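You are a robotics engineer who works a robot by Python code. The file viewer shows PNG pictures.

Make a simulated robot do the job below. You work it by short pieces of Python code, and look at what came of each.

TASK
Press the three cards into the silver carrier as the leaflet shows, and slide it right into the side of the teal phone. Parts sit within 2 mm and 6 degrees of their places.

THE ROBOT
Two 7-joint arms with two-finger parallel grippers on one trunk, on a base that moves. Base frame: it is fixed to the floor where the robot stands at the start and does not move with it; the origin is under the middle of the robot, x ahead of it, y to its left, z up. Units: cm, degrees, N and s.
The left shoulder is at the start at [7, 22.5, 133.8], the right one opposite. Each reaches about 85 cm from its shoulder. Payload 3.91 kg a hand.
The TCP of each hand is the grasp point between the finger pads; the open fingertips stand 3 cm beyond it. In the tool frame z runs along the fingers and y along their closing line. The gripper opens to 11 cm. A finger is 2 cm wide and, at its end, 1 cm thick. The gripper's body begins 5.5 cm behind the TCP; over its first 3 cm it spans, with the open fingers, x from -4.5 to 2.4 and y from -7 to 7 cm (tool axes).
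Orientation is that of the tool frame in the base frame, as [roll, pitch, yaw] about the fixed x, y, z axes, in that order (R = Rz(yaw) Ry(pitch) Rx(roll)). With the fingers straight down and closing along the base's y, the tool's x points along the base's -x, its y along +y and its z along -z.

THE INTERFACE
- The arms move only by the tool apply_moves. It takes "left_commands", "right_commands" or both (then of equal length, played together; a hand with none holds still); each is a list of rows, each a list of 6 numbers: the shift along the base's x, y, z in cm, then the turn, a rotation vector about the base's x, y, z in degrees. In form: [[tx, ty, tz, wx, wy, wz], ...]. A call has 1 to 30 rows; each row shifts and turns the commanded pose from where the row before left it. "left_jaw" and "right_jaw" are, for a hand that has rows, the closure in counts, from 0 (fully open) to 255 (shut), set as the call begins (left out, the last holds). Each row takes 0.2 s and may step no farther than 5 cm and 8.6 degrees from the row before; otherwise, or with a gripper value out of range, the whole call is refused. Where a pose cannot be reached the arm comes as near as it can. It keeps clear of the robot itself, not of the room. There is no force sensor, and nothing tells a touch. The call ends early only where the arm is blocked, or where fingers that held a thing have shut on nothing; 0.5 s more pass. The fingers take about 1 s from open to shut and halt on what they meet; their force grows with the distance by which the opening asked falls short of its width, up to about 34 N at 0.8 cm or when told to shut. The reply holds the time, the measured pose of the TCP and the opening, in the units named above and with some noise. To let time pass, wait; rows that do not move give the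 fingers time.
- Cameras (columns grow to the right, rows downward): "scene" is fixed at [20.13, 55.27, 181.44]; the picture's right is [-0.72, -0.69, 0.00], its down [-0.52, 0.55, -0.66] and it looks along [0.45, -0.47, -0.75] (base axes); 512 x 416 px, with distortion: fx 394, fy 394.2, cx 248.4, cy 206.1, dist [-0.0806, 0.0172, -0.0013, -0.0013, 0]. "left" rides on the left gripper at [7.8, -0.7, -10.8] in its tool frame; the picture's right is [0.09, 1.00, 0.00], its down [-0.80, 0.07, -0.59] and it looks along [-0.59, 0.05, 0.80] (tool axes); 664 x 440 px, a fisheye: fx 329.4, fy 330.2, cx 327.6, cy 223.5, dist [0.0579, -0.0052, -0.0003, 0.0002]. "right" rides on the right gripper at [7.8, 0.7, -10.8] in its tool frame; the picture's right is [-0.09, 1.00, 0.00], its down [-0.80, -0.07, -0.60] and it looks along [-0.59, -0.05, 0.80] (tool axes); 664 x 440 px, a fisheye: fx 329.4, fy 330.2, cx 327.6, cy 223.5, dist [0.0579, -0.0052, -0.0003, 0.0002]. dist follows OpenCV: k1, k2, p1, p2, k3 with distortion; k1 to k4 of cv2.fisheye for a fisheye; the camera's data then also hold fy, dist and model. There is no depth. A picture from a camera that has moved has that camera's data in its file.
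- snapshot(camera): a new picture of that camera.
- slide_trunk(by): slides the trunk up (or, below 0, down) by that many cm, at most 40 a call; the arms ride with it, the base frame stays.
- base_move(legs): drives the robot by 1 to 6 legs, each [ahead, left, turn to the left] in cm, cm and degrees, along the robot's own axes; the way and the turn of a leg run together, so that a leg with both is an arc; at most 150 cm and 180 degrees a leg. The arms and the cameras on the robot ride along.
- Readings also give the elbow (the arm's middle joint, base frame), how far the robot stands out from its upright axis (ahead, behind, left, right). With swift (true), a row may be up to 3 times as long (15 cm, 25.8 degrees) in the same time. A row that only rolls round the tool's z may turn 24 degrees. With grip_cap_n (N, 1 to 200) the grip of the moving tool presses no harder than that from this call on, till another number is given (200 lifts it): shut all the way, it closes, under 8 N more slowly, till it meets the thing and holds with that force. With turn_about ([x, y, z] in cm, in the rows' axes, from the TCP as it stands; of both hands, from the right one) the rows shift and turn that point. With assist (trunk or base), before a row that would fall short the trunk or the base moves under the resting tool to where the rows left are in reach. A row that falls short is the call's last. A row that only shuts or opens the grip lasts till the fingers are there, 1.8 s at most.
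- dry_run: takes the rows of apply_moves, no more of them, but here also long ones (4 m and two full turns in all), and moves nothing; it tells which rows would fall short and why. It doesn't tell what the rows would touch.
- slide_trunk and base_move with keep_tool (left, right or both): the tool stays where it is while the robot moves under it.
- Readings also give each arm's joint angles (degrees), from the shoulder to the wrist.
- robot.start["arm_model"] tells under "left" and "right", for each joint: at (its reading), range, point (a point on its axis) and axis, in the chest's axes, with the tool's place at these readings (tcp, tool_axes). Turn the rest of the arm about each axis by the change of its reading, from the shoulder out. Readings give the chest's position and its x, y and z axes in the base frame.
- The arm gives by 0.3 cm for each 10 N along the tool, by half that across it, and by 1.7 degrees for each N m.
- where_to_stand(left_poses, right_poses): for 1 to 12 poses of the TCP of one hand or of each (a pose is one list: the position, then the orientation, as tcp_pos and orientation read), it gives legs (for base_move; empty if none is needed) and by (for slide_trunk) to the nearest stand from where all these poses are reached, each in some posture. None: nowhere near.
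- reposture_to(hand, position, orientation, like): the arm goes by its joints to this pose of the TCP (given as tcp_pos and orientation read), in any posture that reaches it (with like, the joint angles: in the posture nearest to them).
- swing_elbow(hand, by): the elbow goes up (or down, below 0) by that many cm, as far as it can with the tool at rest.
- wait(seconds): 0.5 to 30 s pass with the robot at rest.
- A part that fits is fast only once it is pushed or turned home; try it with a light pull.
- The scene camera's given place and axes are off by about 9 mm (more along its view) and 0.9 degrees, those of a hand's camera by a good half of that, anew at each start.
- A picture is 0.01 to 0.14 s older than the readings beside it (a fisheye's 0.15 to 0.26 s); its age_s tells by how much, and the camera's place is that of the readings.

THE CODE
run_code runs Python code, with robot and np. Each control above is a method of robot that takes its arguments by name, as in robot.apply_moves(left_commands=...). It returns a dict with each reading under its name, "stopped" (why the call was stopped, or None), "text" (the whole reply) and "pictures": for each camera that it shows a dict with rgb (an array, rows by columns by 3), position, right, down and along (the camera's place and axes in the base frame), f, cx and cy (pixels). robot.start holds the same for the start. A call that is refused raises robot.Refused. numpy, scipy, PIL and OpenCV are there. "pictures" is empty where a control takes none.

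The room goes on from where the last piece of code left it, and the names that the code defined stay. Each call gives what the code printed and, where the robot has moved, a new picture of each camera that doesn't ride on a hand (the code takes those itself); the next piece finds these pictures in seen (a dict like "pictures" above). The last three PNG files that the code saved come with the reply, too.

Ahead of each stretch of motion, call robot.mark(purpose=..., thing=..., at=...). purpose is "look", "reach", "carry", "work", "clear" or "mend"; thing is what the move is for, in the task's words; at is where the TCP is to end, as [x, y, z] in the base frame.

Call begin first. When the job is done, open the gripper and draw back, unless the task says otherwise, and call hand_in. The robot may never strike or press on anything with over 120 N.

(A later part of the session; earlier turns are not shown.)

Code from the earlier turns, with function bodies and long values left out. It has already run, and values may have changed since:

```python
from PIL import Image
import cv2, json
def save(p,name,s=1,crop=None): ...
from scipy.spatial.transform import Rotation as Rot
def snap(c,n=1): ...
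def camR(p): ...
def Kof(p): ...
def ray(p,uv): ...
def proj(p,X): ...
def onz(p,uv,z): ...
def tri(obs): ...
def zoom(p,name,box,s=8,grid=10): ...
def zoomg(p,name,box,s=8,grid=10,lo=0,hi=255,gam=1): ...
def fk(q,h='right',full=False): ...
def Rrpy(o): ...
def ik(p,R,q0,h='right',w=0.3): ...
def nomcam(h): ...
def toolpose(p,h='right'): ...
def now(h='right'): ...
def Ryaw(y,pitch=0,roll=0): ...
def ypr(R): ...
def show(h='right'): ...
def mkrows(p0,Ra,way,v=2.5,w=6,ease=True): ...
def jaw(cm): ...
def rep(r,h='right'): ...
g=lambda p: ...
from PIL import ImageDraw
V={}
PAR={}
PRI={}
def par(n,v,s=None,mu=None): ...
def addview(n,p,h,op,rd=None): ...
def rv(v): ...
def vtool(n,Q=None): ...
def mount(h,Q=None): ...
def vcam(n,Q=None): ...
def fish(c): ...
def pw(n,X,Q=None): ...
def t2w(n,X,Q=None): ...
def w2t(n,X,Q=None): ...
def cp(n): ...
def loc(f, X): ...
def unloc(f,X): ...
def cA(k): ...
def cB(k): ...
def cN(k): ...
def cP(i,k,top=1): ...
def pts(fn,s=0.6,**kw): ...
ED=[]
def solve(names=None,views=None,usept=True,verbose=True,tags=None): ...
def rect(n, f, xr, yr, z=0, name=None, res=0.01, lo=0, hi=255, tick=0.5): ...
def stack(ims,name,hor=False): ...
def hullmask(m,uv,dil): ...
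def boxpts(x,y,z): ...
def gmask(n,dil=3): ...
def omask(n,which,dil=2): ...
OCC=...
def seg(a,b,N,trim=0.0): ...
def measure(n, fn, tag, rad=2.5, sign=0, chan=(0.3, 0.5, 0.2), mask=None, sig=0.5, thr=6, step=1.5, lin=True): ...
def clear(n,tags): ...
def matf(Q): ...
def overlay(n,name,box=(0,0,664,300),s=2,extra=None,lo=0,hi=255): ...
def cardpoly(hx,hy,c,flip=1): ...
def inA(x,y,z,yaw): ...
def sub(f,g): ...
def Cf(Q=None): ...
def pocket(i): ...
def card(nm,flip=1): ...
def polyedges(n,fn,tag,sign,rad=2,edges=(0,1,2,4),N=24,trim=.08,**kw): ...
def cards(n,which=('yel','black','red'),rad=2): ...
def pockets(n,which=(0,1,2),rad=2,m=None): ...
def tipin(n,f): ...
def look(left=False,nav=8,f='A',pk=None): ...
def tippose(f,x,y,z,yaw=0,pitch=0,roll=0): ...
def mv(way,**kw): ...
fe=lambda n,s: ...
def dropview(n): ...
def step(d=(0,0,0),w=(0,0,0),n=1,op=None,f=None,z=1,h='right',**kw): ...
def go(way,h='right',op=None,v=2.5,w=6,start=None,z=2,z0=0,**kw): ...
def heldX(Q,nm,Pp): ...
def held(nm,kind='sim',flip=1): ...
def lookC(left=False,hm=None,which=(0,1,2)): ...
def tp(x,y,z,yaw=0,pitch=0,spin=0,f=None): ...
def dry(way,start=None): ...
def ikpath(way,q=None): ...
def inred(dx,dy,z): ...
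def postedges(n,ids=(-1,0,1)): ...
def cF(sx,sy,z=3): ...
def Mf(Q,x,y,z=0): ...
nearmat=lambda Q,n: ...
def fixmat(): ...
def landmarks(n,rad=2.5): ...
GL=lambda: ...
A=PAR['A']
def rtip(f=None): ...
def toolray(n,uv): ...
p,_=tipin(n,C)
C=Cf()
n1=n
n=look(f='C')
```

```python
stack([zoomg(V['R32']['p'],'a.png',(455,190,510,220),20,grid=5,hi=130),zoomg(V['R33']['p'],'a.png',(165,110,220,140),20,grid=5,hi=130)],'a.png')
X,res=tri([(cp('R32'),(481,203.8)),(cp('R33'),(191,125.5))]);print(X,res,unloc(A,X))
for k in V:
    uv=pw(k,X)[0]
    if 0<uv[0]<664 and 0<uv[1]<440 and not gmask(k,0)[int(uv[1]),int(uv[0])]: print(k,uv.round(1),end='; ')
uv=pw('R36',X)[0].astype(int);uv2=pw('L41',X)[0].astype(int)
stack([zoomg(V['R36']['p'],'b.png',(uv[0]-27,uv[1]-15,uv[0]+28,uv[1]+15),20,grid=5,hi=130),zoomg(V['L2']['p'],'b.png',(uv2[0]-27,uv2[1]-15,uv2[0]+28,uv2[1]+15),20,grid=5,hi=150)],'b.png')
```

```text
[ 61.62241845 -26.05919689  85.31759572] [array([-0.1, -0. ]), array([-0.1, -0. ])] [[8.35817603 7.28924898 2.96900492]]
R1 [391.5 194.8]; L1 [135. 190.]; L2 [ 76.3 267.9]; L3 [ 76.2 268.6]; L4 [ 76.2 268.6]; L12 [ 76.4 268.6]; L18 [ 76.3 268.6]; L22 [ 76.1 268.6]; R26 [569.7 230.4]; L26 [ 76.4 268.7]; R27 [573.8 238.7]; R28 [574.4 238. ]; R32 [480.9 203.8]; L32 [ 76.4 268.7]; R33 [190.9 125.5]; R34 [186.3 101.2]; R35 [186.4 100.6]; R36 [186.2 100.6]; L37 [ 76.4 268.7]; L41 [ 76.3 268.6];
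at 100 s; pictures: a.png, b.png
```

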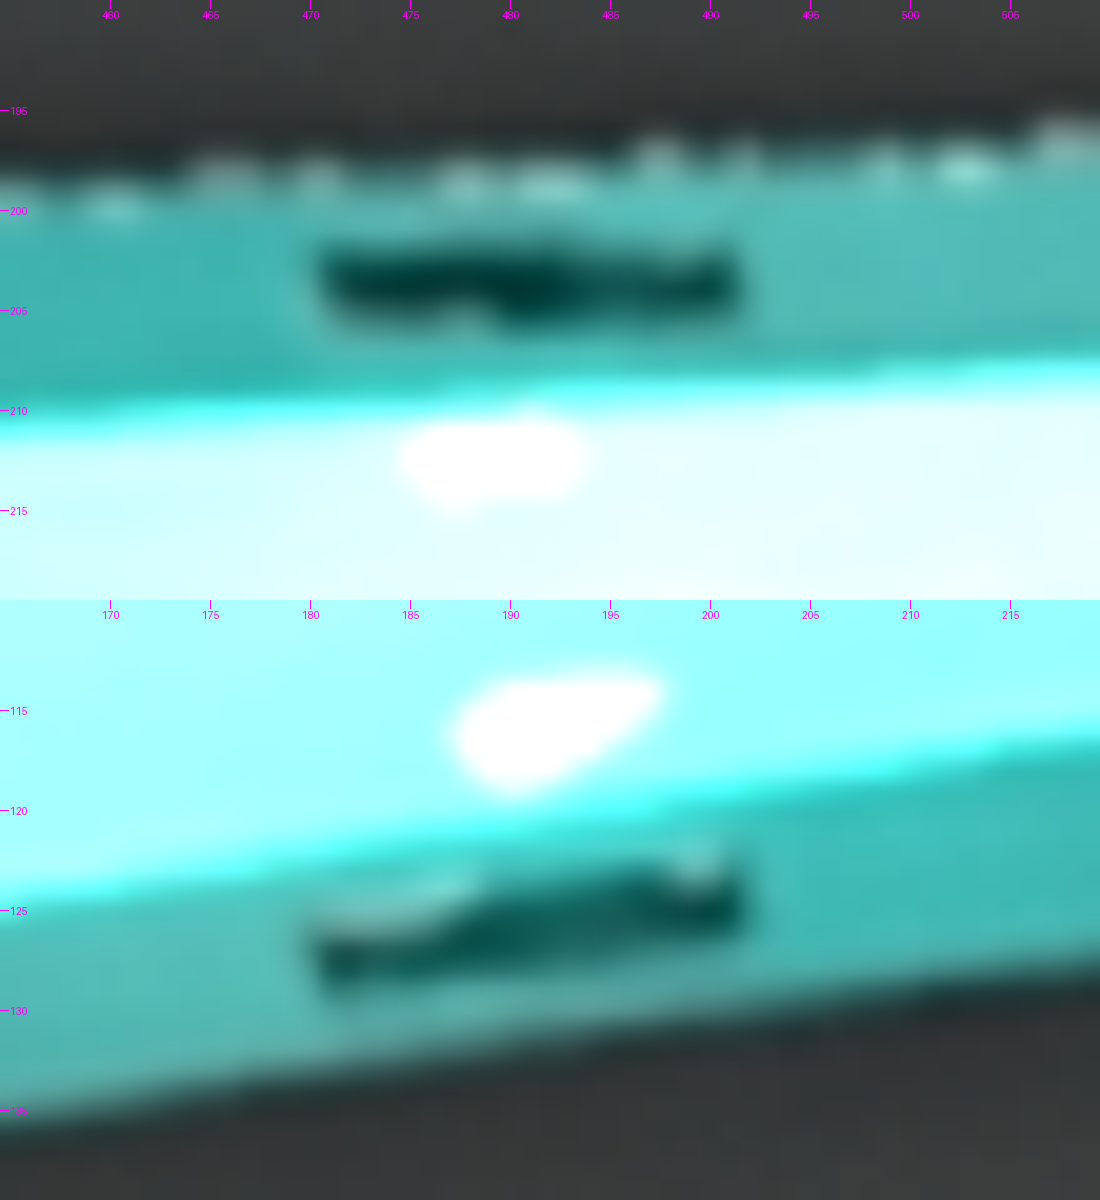

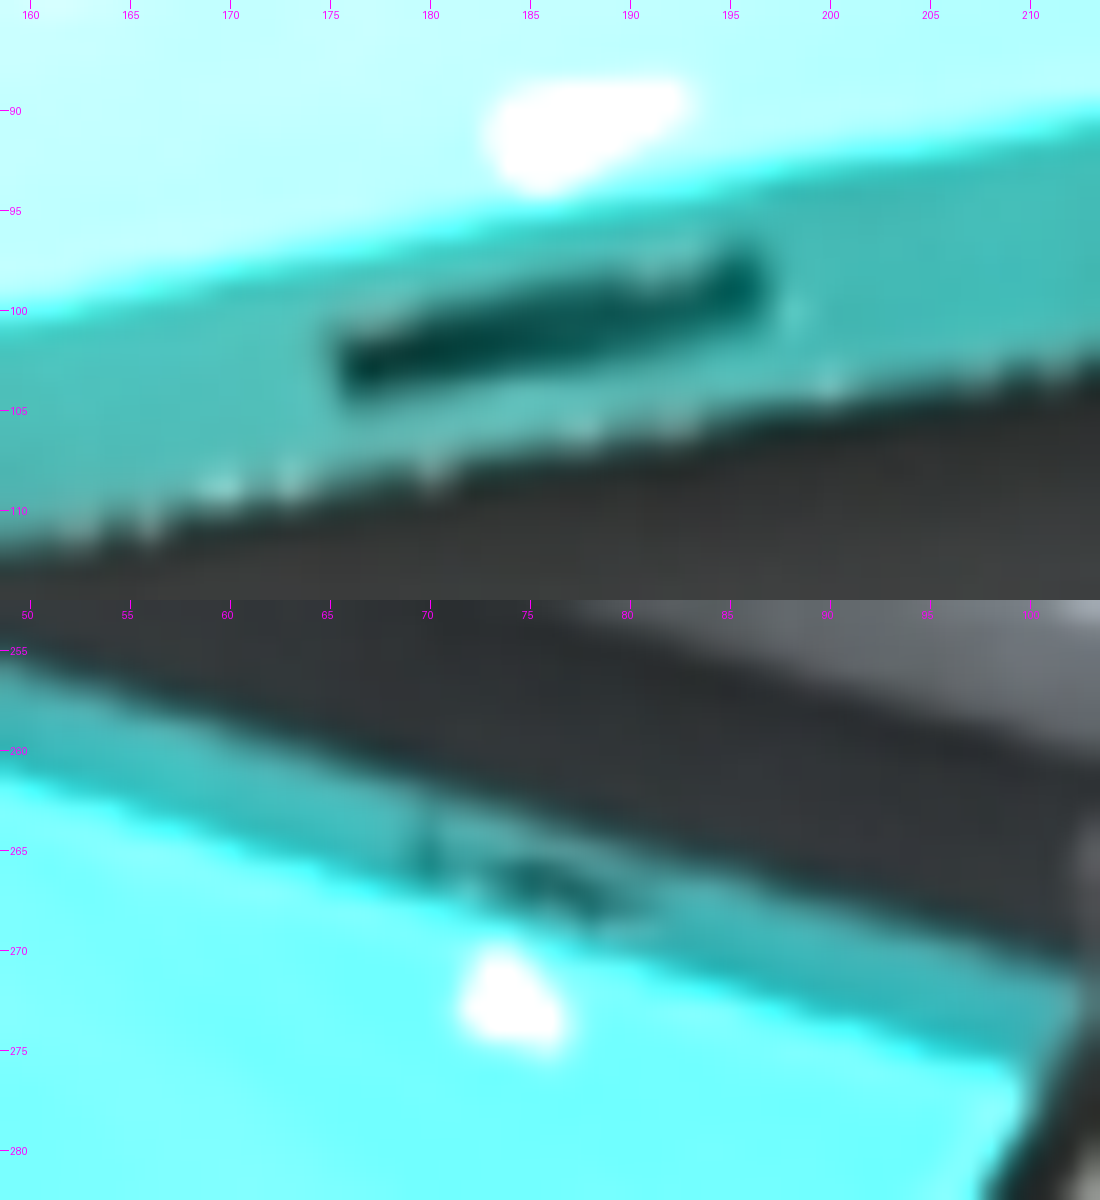

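```python
par('S',[8.2,7.2,2.98,0]);par('ph',[.45,.5,.85,.14]) # top, bottom, slot half width, half height
def Sf(Q=None): Q=Q or PAR; return sub(Q['A'],Q['S'])
ptop=lambda Q,n:seg(loc(Sf(Q),[0,-9,Q['ph'][0]]),loc(Sf(Q),[0,3.8,Q['ph'][0]]),140)
pbot=lambda Q,n:seg(loc(Sf(Q),[0,-9,-Q['ph'][1]]),loc(Sf(Q),[0,3.8,-Q['ph'][1]]),140)
slot=lambda Q,n:loc(Sf(Q),np.array([[0,-1,-1],[0,1,-1],[0,1,1],[0,-1,1]])*[1,Q['ph'][2],Q['ph'][3]])
def phone(n,rad=2.5,m=None,sl=True):
    clear(n,['ph','slot']);g=gmask(n,2)
    if m is not None: g=g|m
    a=measure(n,ptop,'ph',rad,-1,chan=(0,.5,.5),mask=g,thr=10);b=measure(n,pbot,'ph',rad,-1,chan=(0,.5,.5),mask=g,thr=10)
    c=polyedges(n,slot,'slot',1,1.5,edges=(0,1,2,3),trim=.04,chan=(0,.5,.5),mask=g,step=1) if sl else 0
    return a,b,c
SV=['R32','R33','R34','R35','R36','R26','R27','R3']
for it in range(3):
    for k in SV: o=phone(k)
    for k in ['R1','L2','L3','L12','L41']: phone(k,sl=False)
    solve(['S','ph'],tags=['ph','slot'],usept=False)
for k in ('R33','R34','R35','R36'): PRI['v_'+k]=(np.zeros(6),np.array([.1]*3+[.1]*3))
for k in ('R43','R46','R44','R40'): PRI['v_'+k]=(np.zeros(6),np.array([.15]*3+[.15]*3))
solve(GL()+['S','ph'],verbose=['m_right','A','B','S','ph','posts'])
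print(tipin('R28',PAR['A']),tipin('R11',PAR['A']))
def face(n,yr=(-2,2),zr=(-.8,.8),x=0,res=.004,hi=150):
    ys=np.arange(yr[1],yr[0],-res);zs=np.arange(zr[1],zr[0],-res);Z,Y=np.meshgrid(zs,ys,indexing='ij')
    uv=pw(n,loc(Sf(),np.c_[np.full(Y.size,x),Y.ravel(),Z.ravel()])).reshape(Y.shape+(2,)).astype(np.float32)
    im=Image.fromarray((np.clip(cv2.remap(V[n]['p']['f32'],uv[...,0],uv[...,1],cv2.INTER_CUBIC)/hi,0,1)*255).astype(np.uint8));d=ImageDraw.Draw(im)
    for y in np.arange(-2,2.1,.5):
        for z in (-.5,0,.5): u,v=(yr[1]-y)/res,(zr[1]-z)/res;d.ellipse([u-2,v-2,u+2,v+2],fill=(255,0,0))
    return im
stack([face(k) for k in ('R32','R34','R26')],'a.png')
```

```text
S [ 8.196  7.237  2.995 -0.194] +- [0.004 0.007 0.003 0.036]
ph [0.472 0.44  0.894 0.149] +- [0.003 0.003 0.007 0.002]
iters 3 n 1946 med|r| 0.33 rms 0.81
S [ 8.197  7.238  2.996 -0.198] +- [0.004 0.007 0.003 0.036]
ph [0.471 0.442 0.895 0.15 ] +- [0.003 0.003 0.006 0.002]
iters 2 n 1974 med|r| 0.34 rms 0.9
S [ 8.197  7.238  2.996 -0.197] +- [0.004 0.007 0.003 0.036]
ph [0.47  0.442 0.895 0.15 ] +- [0.003 0.003 0.006 0.002]
iters 1 n 1975 med|r| 0.34 rms 0.9
m_right [-0.34  -0.481 -0.456  0.294 -0.348  0.053] +- [0.022 0.009 0.039 0.018 0.02  0.03 ]
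A [ 52.159 -31.831  82.305  -9.684] +- [0.025 0.013 0.04  0.032]
B [ 54.848 -19.092  82.286  -9.702] +- [0.025 0.012 0.04  0.038]
posts [-0.046  3.504  0.301  0.342  0.651  1.113] +- [0.003 0.003 0.001 0.002 0.003 0.004]
S [ 8.188  7.235  2.995 -0.128] +- [0.009 0.009 0.006 0.047]
ph [0.471 0.441 0.893 0.15 ] +- [0.003 0.003 0.006 0.002]
iters 3 n 28338 med|r| 0.21 rms 0.41
(array([ 1.736, -3.609,  0.052]), array([-17.45,  -0.24,  -0.03])) (array([1.491, 3.732, 0.049]), array([ 1.24, -0.03,  0.  ]))
at 100 s; pictures: a.png
```

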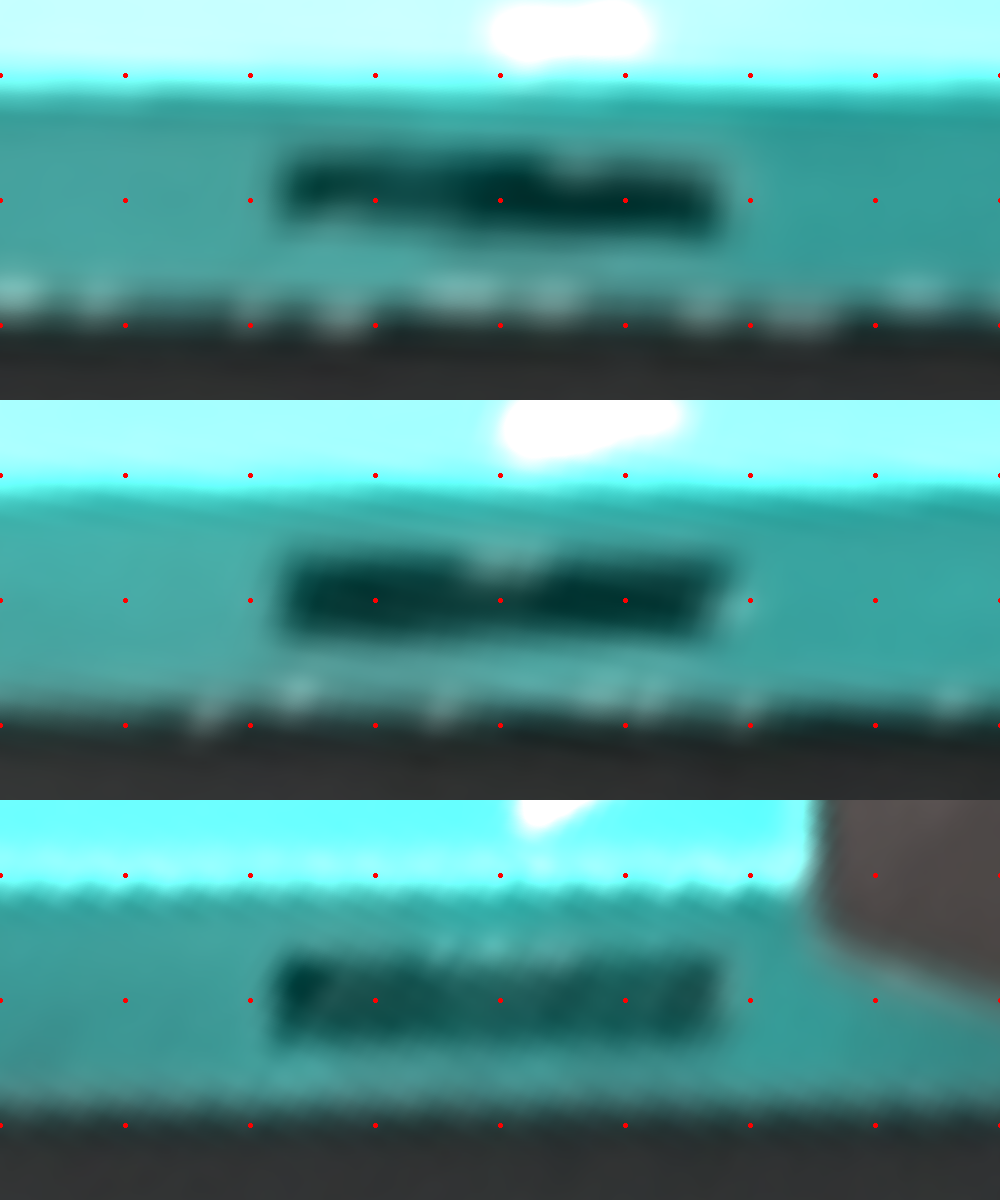

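```python
Z0=0.05;A=PAR['A'];Cnow=PAR['C'].copy()
ED[:]=[o for o in ED if o[6]!='pk'];PAR['C']=np.array([-0.868,-0.02,2.09,0.])
for it in range(2):
    for k in ('R26','R29','R31','R37','R40','R32','R33','R34','R36'): pockets(k,(0,2),rad=1.5)
    pockets('R41',(2,));solve(['C'],tags=['pk'],usept=False)
Cb=Cf()
def wire(f,x,y,z):
    P_=lambda a,b,c:[x[a],y[b],z[c]]
    return [loc(f,[P_(0,0,c),P_(0,1,c),P_(1,1,c),P_(1,0,c),P_(0,0,c)]) for c in (0,1)]+[loc(f,[P_(a,b,0),P_(a,b,1)]) for a in(0,1) for b in (0,1)]
ex=wire(Cb,(-2.28,-1.88),(-.92,.92),(-.26,.08))+wire(Cb,(-1.88,2.35),(-.79,.79),(-.18,0))
ED[:]=[o for o in ED if o[6]!='pk']
stack([overlay('R32','a.png',(570,110,660,170),11,extra=ex),zoom(V['R32']['p'],'a.png',(570,110,660,170),11)],'a.png')
uv=pw('R34',Cb[:3])[0].astype(int);bx=(uv[0]-35,uv[1]-35,uv[0]+35,uv[1]+35)
stack([overlay('R34','b.png',bx,11,extra=ex),zoom(V['R34']['p'],'b.png',bx,11)],'b.png',True)
Cnow[2]=PAR['C'][2];PAR['C']=Cnow;C=Cf()
```

```text
C [-0.872 -0.019  2.091  0.168] +- [0.003 0.005 0.004 0.122]
iters 4 n 649 med|r| 0.31 rms 0.48
C [-0.872 -0.019  2.091  0.168] +- [0.003 0.005 0.004 0.122]
iters 1 n 647 med|r| 0.31 rms 0.48
at 100 s; pictures: a.png, b.png
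```

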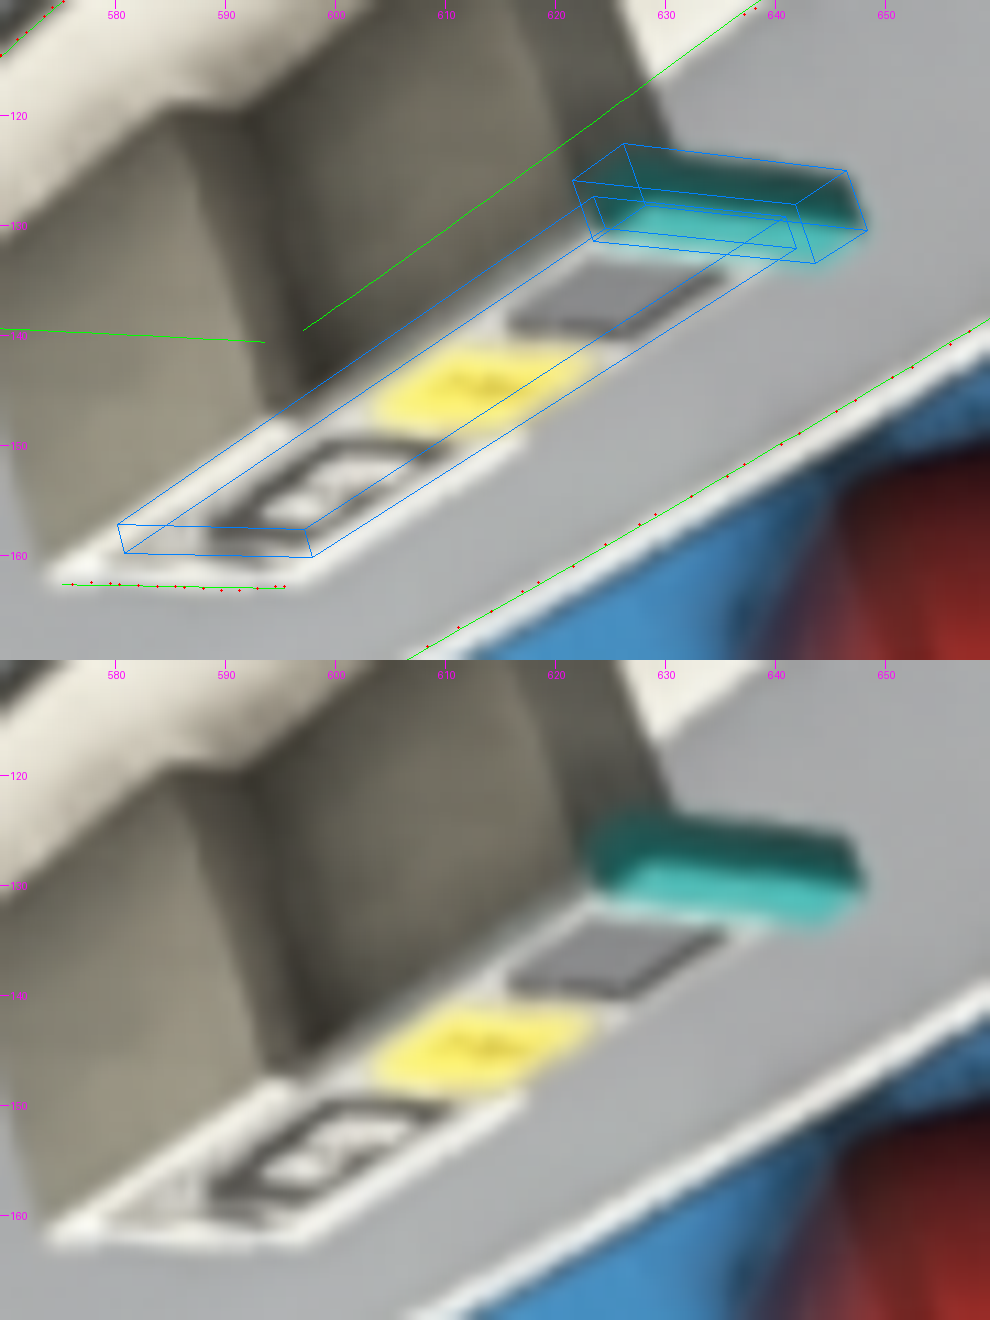

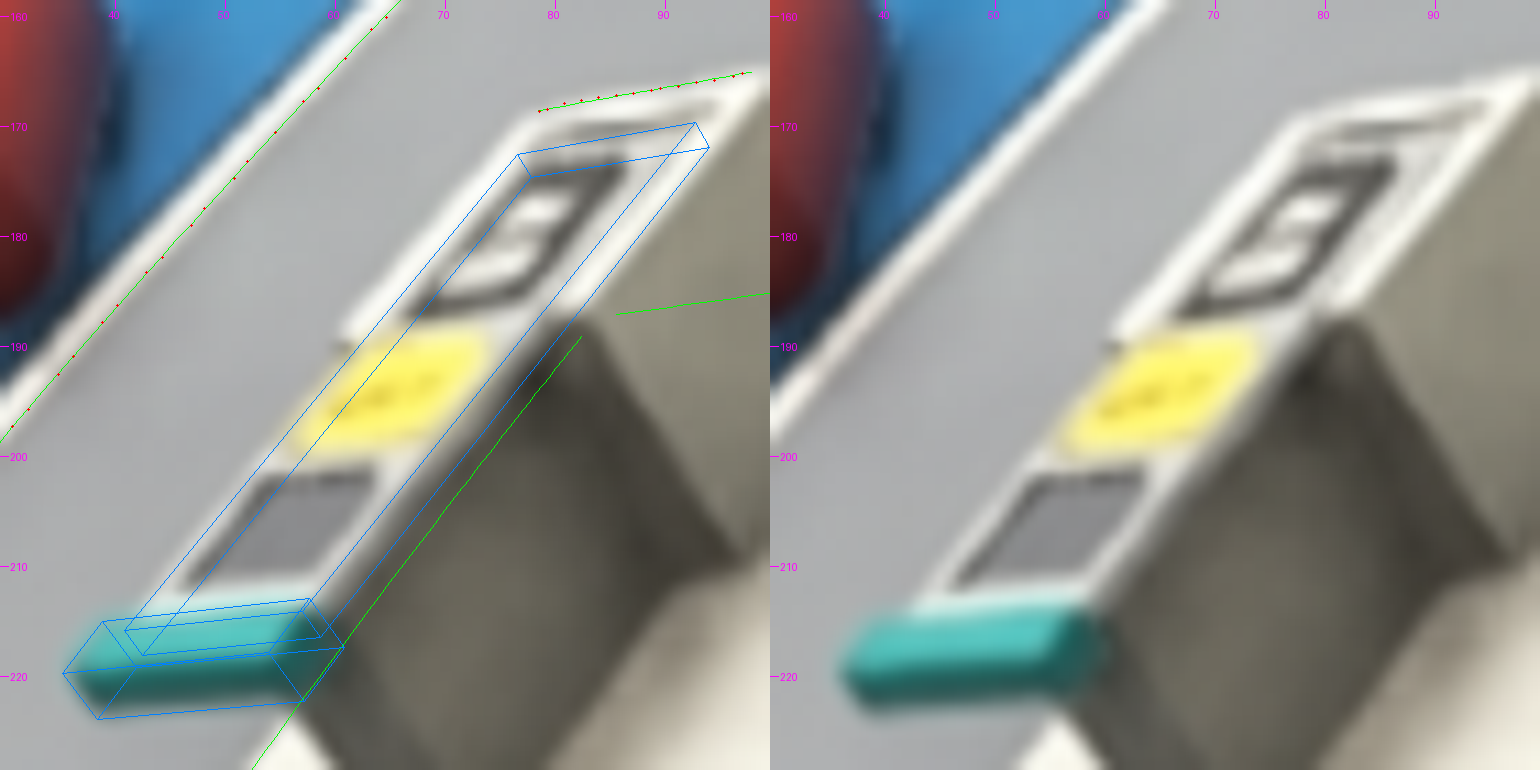

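```python
robot.mark(purpose='clear',thing='red card (SIM 1)',at=tippose(C,-0.7,0,0.6)[0].tolist())
step((0,0,1.0),n=2,z=0,f=C)
G=tippose(C,-2.91,0,-0.59,0,-15)
robot.mark(purpose='reach',thing='silver carrier',at=G[0].tolist())
st=tippose(C,-0.68,0,0.64,-.14,-.05,-.05)
go([tippose(C,-1.8,0,1.0,0,-7.5)+(.5,),tippose(C,-2.85,0,0.55,0,-15)+(.45,)],start=st,op=2.8,grip_cap_n=12,z=3)
n=lookC(True,which=(2,));clear(n,['pk'])
stack([rect(k,Cf(),(-2.6,3.0),(-1.4,1.4),res=0.005) for k in ('R44',n,'L'+n[1:])],'a.png',True);overlay(n,'b.png')
```

```text
t 101.0 stopped None [53.13, -18.71, 87.94] [-180.0, -0.1, 170.2] open 0.01 [-45.9, 130.5, 31.9, 121.1, -58.1, 12.3, 160.8] chest [12.45, 7.73, 115.88]
right tcp [ 53.259 -19.     88.066] ypr [-9.75 -0.11 -0.03] tip [ 53.264 -19.002  85.066]
t 103.3 stopped None [50.24, -18.29, 87.79] [179.8, 15.1, 170.4] open 2.79 [-40.5, 122.8, 27.5, 136.8, -56.7, -10.5, 166.3] chest [12.46, 7.72, 115.88]
right tcp [ 50.228 -18.448  87.847] ypr [ -9.62 -15.24   0.18] tip [ 51.007 -18.57   84.953]
iters 3 n 465 med|r| 0.24 rms 0.32
iters 2 n 465 med|r| 0.24 rms 0.32
iters 3 n 153 med|r| 0.25 rms 0.85
iters 2 n 154 med|r| 0.21 rms 0.68
R47 corr [ 0.053  0.013  0.017  0.011 -0.025 -0.041] tip in C [-2.897  0.004  0.563] [ -0.05 -15.19   0.21]
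iters 5 n 506 med|r| 0.25 rms 0.35
C now [-0.952 -0.038  2.091 -0.147] tip in local C [-2.882 -0.001  0.563] [  0.19 -15.19   0.21]
at 103 s; pictures: scene, a.png, b.png
```

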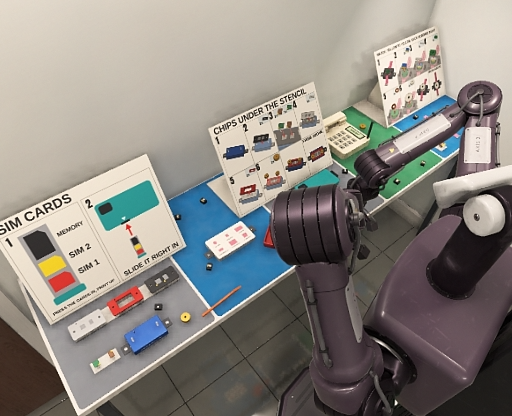

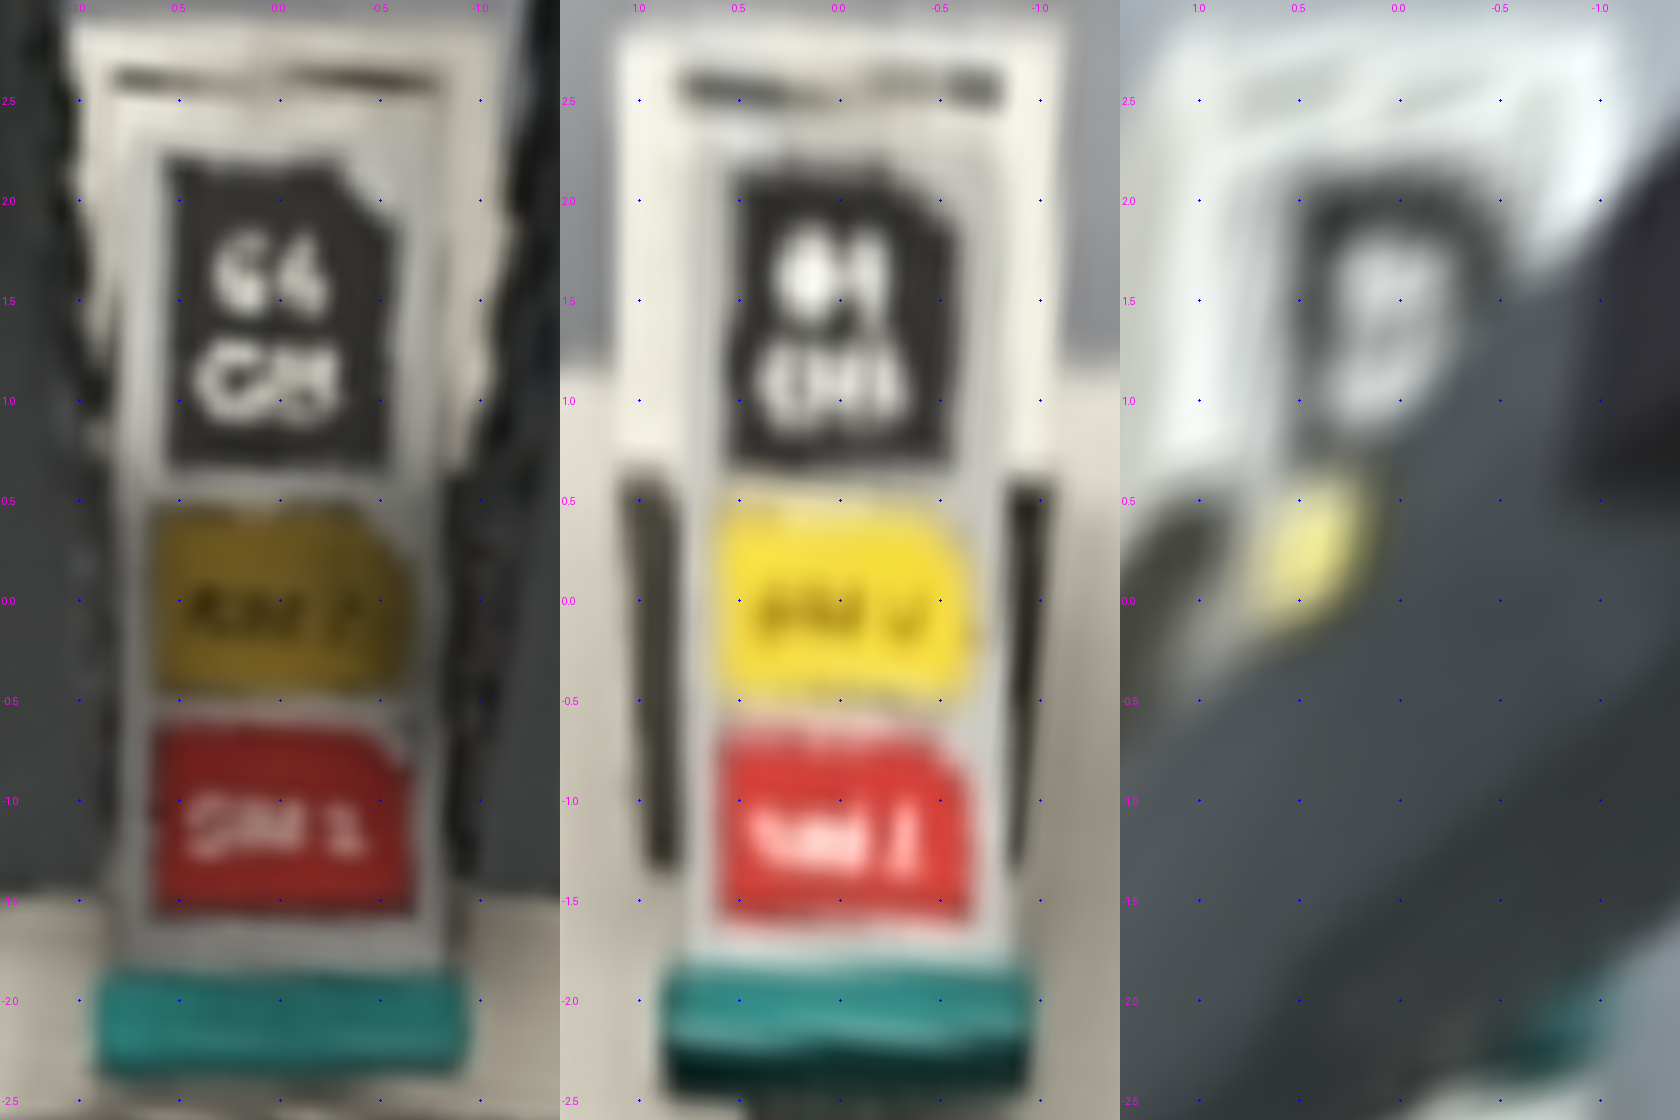

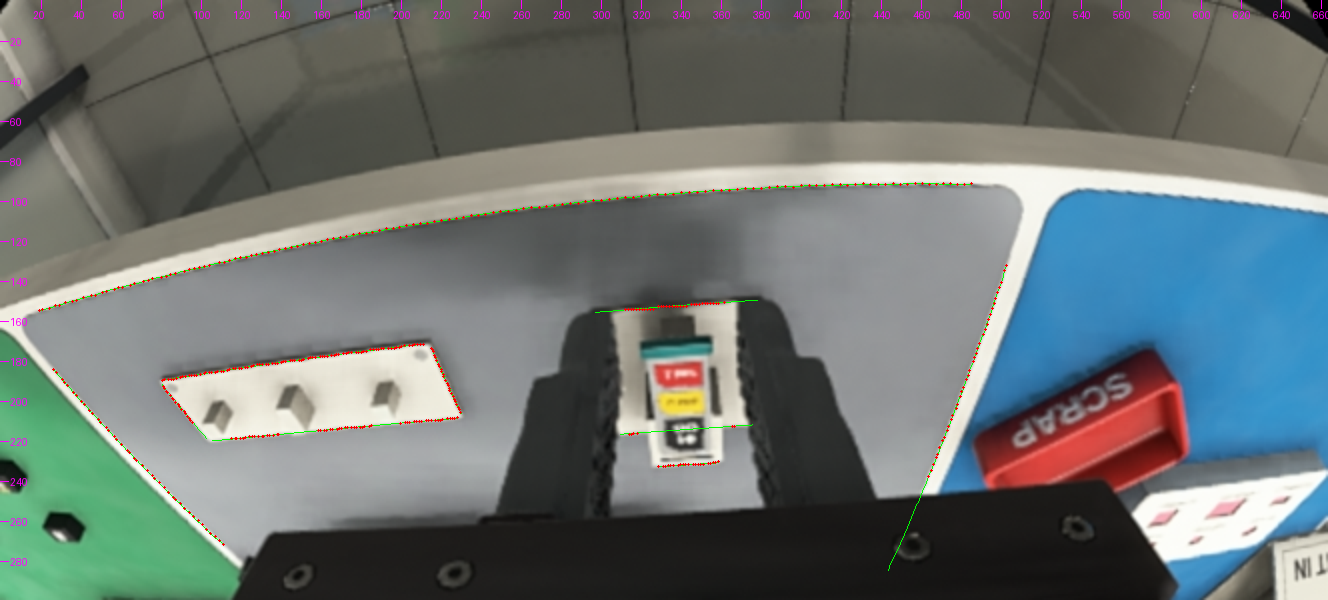

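```python
PAR['C']=np.array([-0.948,-0.036,2.091,0.]);C=Cf();p,_=tipin(n,C)
step(np.array([-2.90,0,-0.6])-p,n=4,z=3,f=C);n=lookC(which=(2,));clear(n,['pk'])
zoom(V[n]['p'],'b.png',(290,140,390,265),8)
```

```text
t 104.8 stopped None [50.32, -18.2, 86.39] [179.8, 15.1, 170.4] open 2.79 [-43.3, 123.6, 27.1, 135.8, -54.7, -12.5, 165.8] chest [12.45, 7.72, 115.88]
right tcp [ 50.342 -18.381  86.579] ypr [ -9.71 -15.14   0.24] tip [ 51.116 -18.501  83.683]
iters 3 n 446 med|r| 0.27 rms 0.35
iters 2 n 463 med|r| 0.26 rms 0.35
R48 corr [ 0.007 -0.059  0.055 -0.029 -0.035  0.013] tip in C [-2.838  0.019 -0.733] [  0.07 -15.16   0.2 ]
iters 4 n 504 med|r| 0.28 rms 0.4
C now [-0.949 -0.052  2.091  0.068] tip in local C [-2.838  0.038 -0.733] [ -0.   -15.16   0.2 ]
at 105 s; pictures: scene, b.png
```

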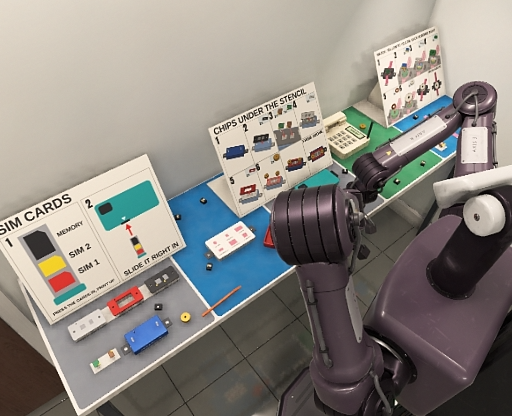

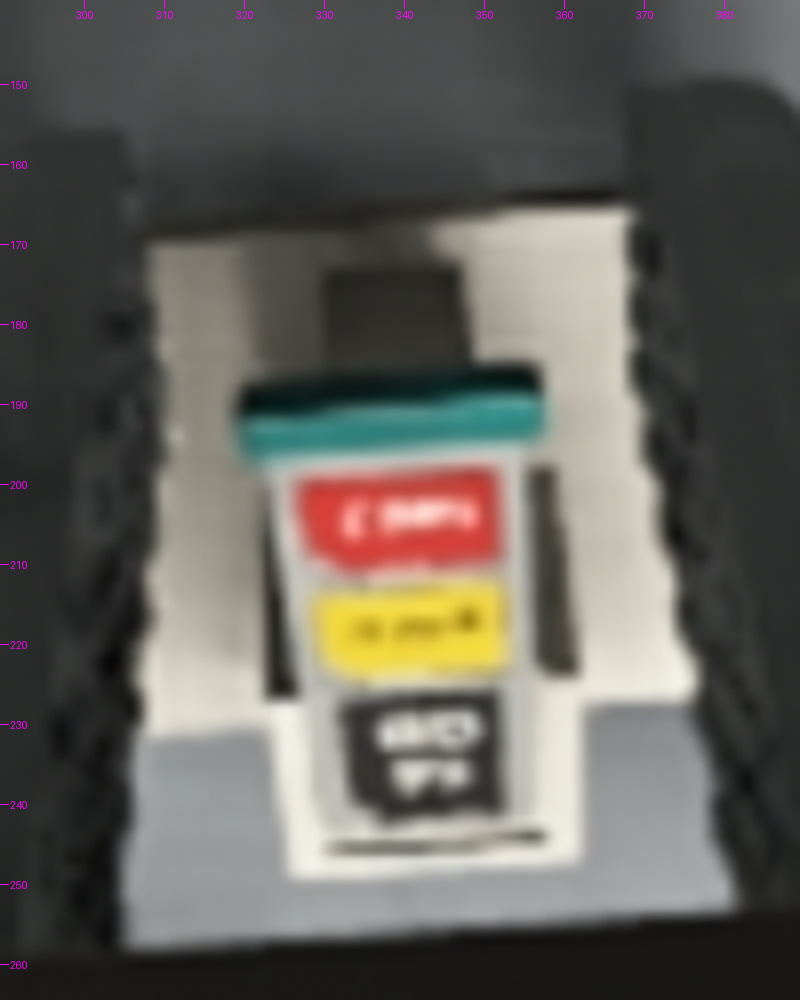

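```python
step((-0.04,-0.02,0.07),n=1,z=2,f=C,op=0,grip_cap_n=7);n=lookC(which=(2,));clear(n,['pk'])
zoom(V[n]['p'],'b.png',(290,140,390,265),8)
```

```text
t 106.4 stopped None [50.25, -18.37, 86.6] [179.8, 15.2, 170.5] open 1.86 [-42.8, 123.4, 27.1, 136.1, -55.1, -12.5, 165.8] chest [12.45, 7.71, 115.88]
right tcp [ 50.27  -18.484  86.718] ypr [ -9.65 -15.29   0.08] tip [ 51.051 -18.613  83.824]
iters 3 n 446 med|r| 0.26 rms 0.33
iters 2 n 447 med|r| 0.26 rms 0.33
R49 corr [ 0.018  0.014  0.05  -0.04  -0.066  0.012] tip in C [-2.879 -0.057 -0.561] [  0.15 -15.32   0.11]
iters 6 n 487 med|r| 0.27 rms 0.39
C now [-0.881 -0.001  2.091  0.076] tip in local C [-2.946 -0.088 -0.561] [  0.07 -15.32   0.11]
at 106 s; pictures: scene, b.png
```

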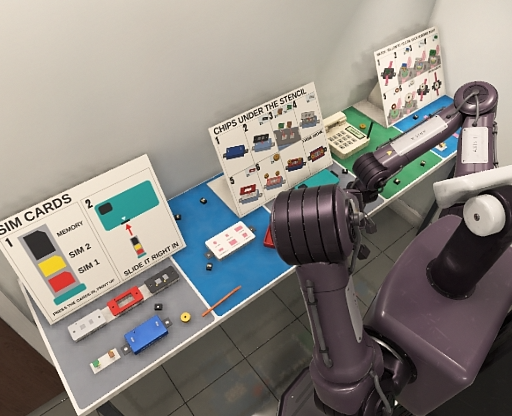

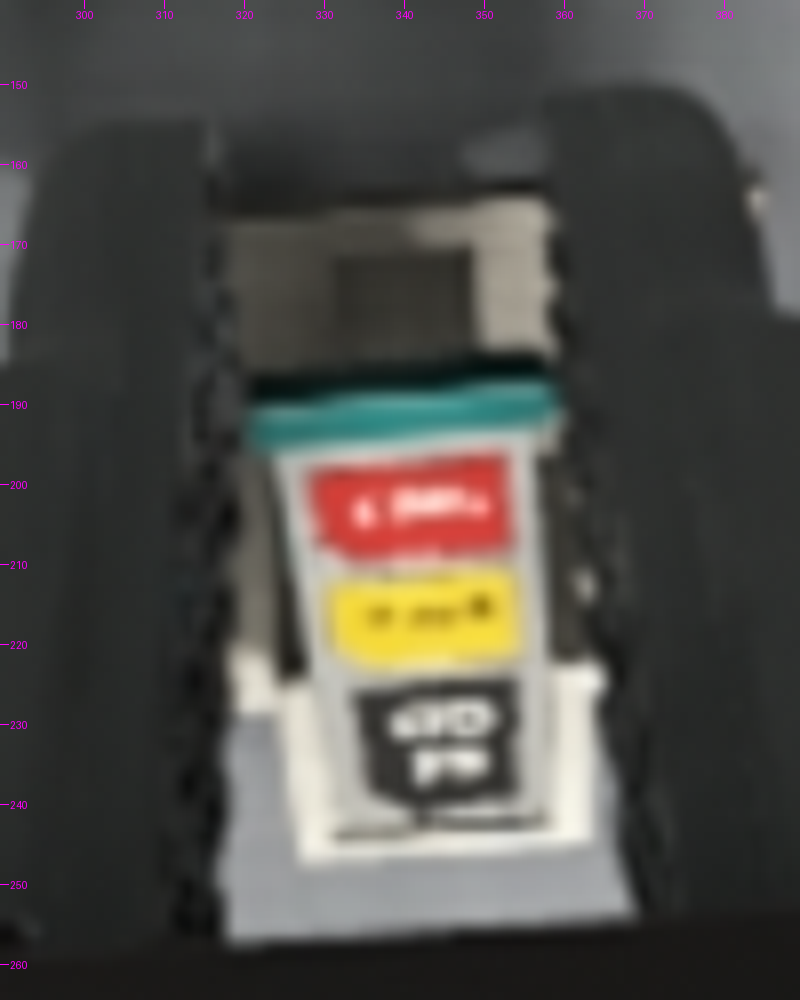

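```python
S=Sf()
robot.mark(purpose='carry',thing='silver carrier',at=tippose(S,-5.7,0,-0.48,0,-15)[0].tolist())
step((-0.1,0,0.95),n=4,z=2,f=C,op=0,grip_cap_n=10);n=look(True,f='C')
stack([zoom(V[k]['p'],'b.png',(300,170,380,260),9) for k in ('R49',n)],'b.png',True)
```

```text
t 107.7 stopped None [50.23, -18.35, 87.57] [179.8, 15.2, 170.5] open 1.86 [-41.0, 123.0, 27.4, 136.7, -56.3, -11.0, 166.3] chest [12.44, 7.71, 115.88]
right tcp [ 50.163 -18.35   87.67 ] ypr [ -9.64 -15.36   0.15] tip [ 50.948 -18.475  84.777]
iters 3 n 435 med|r| 0.28 rms 0.81
iters 2 n 434 med|r| 0.28 rms 0.48
iters 4 n 151 med|r| 0.3 rms 1.01
iters 2 n 150 med|r| 0.29 rms 0.75
R50 corr [ 0.045 -0.011 -0.004 -0.025 -0.032  0.037] tip in C [-2.923 -0.01   0.346] [  0.18 -15.31   0.16]
at 108 s; pictures: scene, b.png
```

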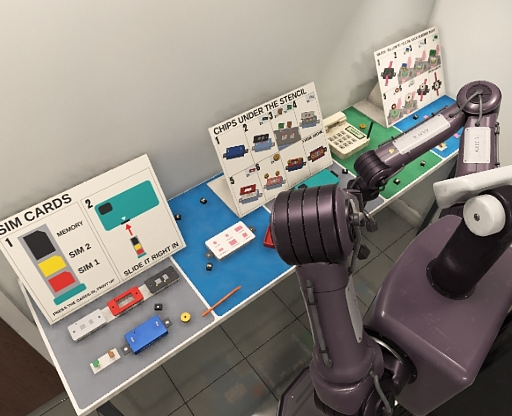

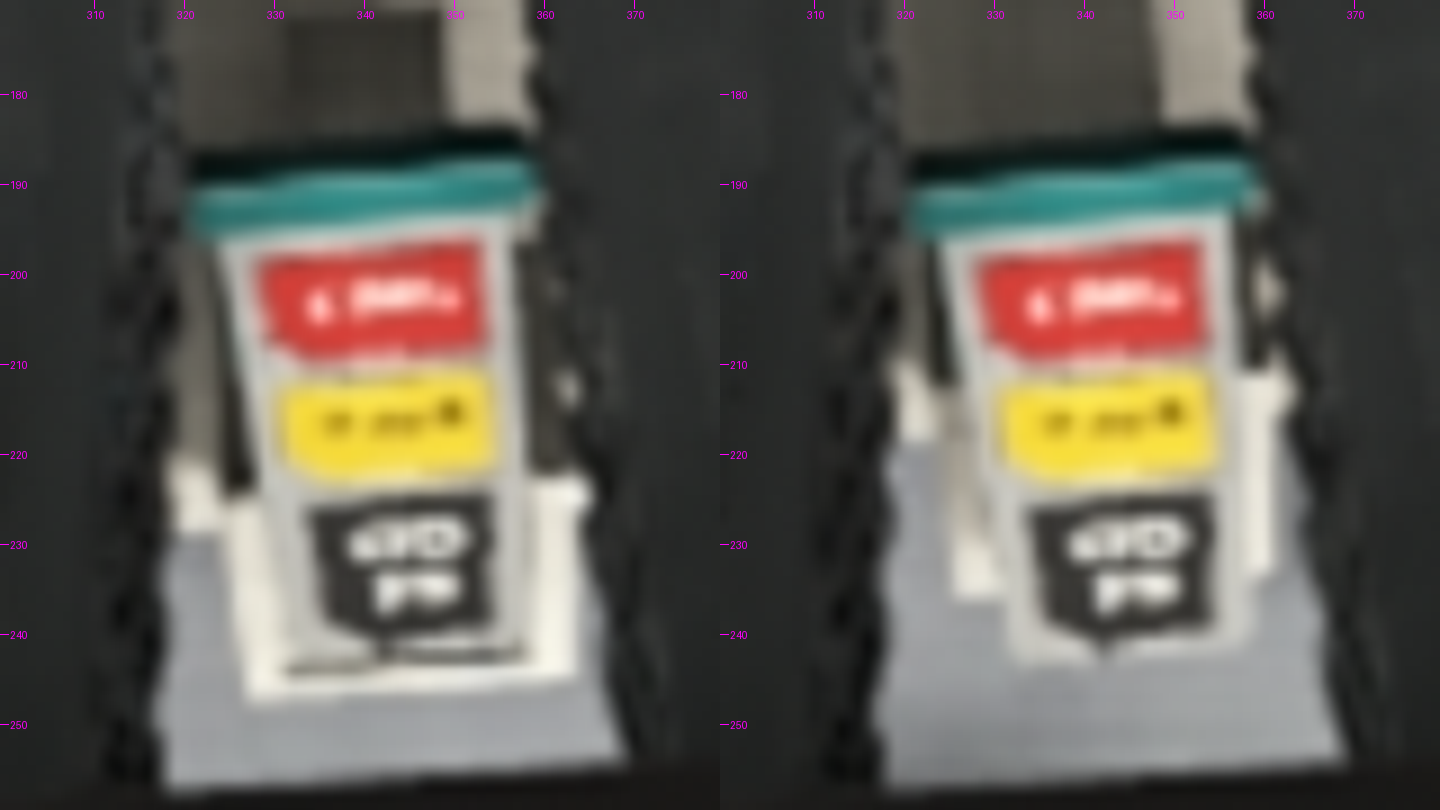

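```python
def T_of(f): return np.array(f[:3]),rv([0,0,f[3]])
Cg=sub(PAR['B'],np.array([-0.915,-0.06,2.115,1.0]))
t,R=vtool('R49');H0=((Cg[:3]-t)@R,R.T@T_of(Cg)[1])   # carrier frame in the tool frame
par('hc',np.zeros(6),np.array([.05,.06,.04,1.5,1.5,2.]))
def HC(Q=None):
    Q=Q or PAR;h=Q['hc'];return H0[0]+H0[1]@h[:3],H0[1]@rv(h[3:])
def c2w(n,X,Q=None):
    a,B=HC(Q);return t2w(n,np.reshape(X,(-1,3))@B.T+a,Q)
k_=PAR['pk']
PK=[cardpoly(k_[2],k_[3],.25)+[k_[0],0,0],cardpoly(k_[2],k_[3],.25),cardpoly(k_[4],k_[5],.3)+[k_[1],0,0]]
def carr(n,rn=None,rad=1.5,m=None,which=(0,2),cap=True):
    rn=rn or n;clear(n,['hc'])
    for i in which: polyedges(n,lambda Q,n,i=i:c2w(rn,PK[i],Q),'hc',1,rad,mask=m,step=1)
    if cap:
        measure(n,lambda Q,n:seg(c2w(rn,[-2.28,-.7,.08],Q),c2w(rn,[-2.28,.7,.08],Q),25),'hc',rad,-1,mask=m)
        measure(n,lambda Q,n:seg(c2w(rn,[-1.7,.79,0],Q),c2w(rn,[-.7,.79,0],Q),15),'hc',rad,-1,mask=m)
        measure(n,lambda Q,n:seg(c2w(rn,[-.7,-.79,0],Q),c2w(rn,[-1.7,-.79,0],Q),15),'hc',rad,-1,mask=m)
for it in range(2):
    carr('R50');solve(['hc'],tags=['hc'],usept=False)
def cstate(n,f=None):
    f=S if f is None else f
    X=unloc(f,c2w(n,[[2.35,0,-.085],[-1.88,0,-.085]]));Rw=T_of(f)[1].T@vtool(n)[1]@HC()[1]
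    print(n,'nose',X[0].round(3),'cap',X[1].round(3),'ypr',Rot.from_matrix(Rw).as_euler('ZYX',degrees=True).round(2));return X
cstate('R49',C)
def for_nose(x,y,z,keepR=None):
    a,B=HC();Rt=T_of(S)[1]@B.T if keepR is None else keepR
    return loc(S,[x,y,z])[0]-Rt@(a+B@np.array([2.35,0,-.085])),Rt
overlay('R50','a.png',(300,170,380,260),10)
print(ypr(for_nose(0,0,0)[1]),dry([for_nose(-.8,0,0),for_nose(4.5,0,0)]))
```

```text
hc [-0.024  0.026  0.013 -0.258 -0.39   0.697] +- [0.031 0.004 0.026 0.623 0.185 0.171]
iters 8 n 160 med|r| 0.52 rms 0.75
hc [-0.021  0.025  0.011 -0.272 -0.382  0.674] +- [0.031 0.004 0.026 0.623 0.186 0.169]
iters 4 n 161 med|r| 0.56 rms 0.76
R49 nose [ 2.361  0.069 -0.035] cap [-1.867 -0.055 -0.063] ypr [ 1.68 -0.38 -0.27]
[-11.41263635 -14.92847363   0.38343848] every row is in reach
at 108 s; pictures: scene, a.png
```

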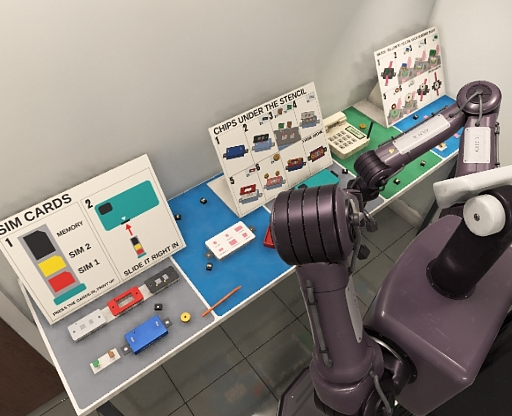

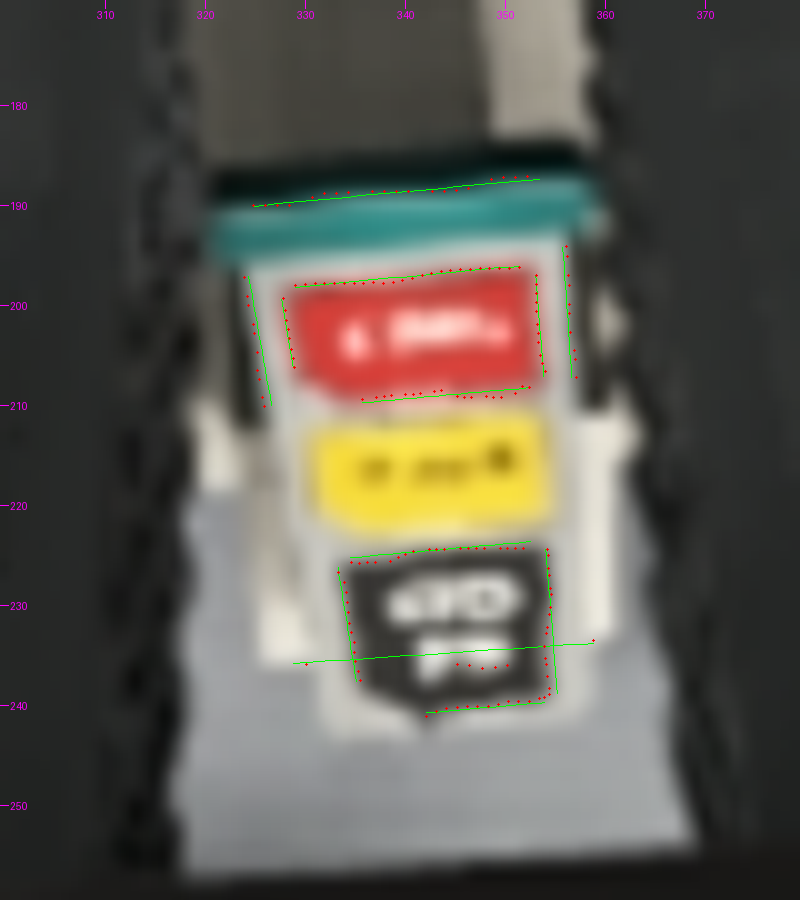

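```python
clear('R50',['nest'])
mv([for_nose(-4.6,2.4,0.5)+(1.1,),for_nose(-2.0,0.2,0.2)+(1.1,),for_nose(-0.8,0,0.0)+(.45,)],z=3)
OCC['nest']=lambda n:loc(PAR['B'],np.r_[boxpts((-.3,2.05),(-1.15,1.15),(0,2.1)),boxpts((-2.5,0),(-.7,.7),(0,2))])
def lookS(left=True):
    n=look(left,f='A')
    for k in [n]+(['L'+n[1:]] if left else []):
        m=np.zeros((440,664),np.uint8);hullmask(m,pw(k,c2w(n,boxpts((-2.3,2.4),(-.95,.95),(-.25,.1)))),2)
        if k[0]=='L':
            hullmask(m,pw(k,t2w(n,boxpts((-1.1,1.1),(-2.8,2.8),(3,-5.5)))),2);hullmask(m,pw(k,t2w(n,boxpts((-4.5,2.5),(-7,7),(-12,-5.5)))),2)
        phone(k,2,m=m,sl=False);solve(['v_'+k],[k],verbose=False)
    cstate(n);return n
n=lookS();nl='L'+n[1:]
wc=lambda n:[c2w(n,[[-1.88,-.79,0],[2.35,-.79,0],[2.35,.79,0],[-1.88,.79,0]]),slot(PAR,n)[[0,1,2,3,0]]]
stack([zoom(V[n]['p'],'a.png',(300,170,380,265),10),overlay(n,'a.png',(300,170,380,265),10,extra=wc(n))],'a.png',True)
stack([zoom(V[nl]['p'],'b.png',(35,215,105,285),11),overlay(nl,'b.png',(35,215,105,285),11,extra=wc(n))],'b.png',True);overlay(n,'c.png')
```

```text
t 110.6 stopped None [54.83, -25.0, 87.9] [179.8, 14.4, 168.9] open 1.86 [-36.3, 115.9, 21.6, 124.6, -56.7, -5.3, 150.6] chest [12.44, 7.68, 115.88]
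right tcp [ 54.825 -25.05   87.924] ypr [-11.2  -14.5    0.27] tip [ 55.564 -25.183  85.02 ]
iters 4 n 683 med|r| 0.23 rms 1.74
iters 2 n 682 med|r| 0.21 rms 0.41
iters 3 n 178 med|r| 0.18 rms 0.82
iters 2 n 181 med|r| 0.17 rms 0.3
R51 corr [-0.048 -0.005 -0.125  0.039 -0.036 -0.039] tip in A [2.189 7.14  2.578] [ -1.52 -14.48   0.28]
iters 3 n 712 med|r| 0.21 rms 0.42
iters 2 n 205 med|r| 0.16 rms 0.3
R51 nose [-0.749 -0.121  0.027] cap [-4.979 -0.135  0.063] ypr [ 0.18  0.49 -0.08]
at 111 s; pictures: scene, a.png, b.png, c.png
```

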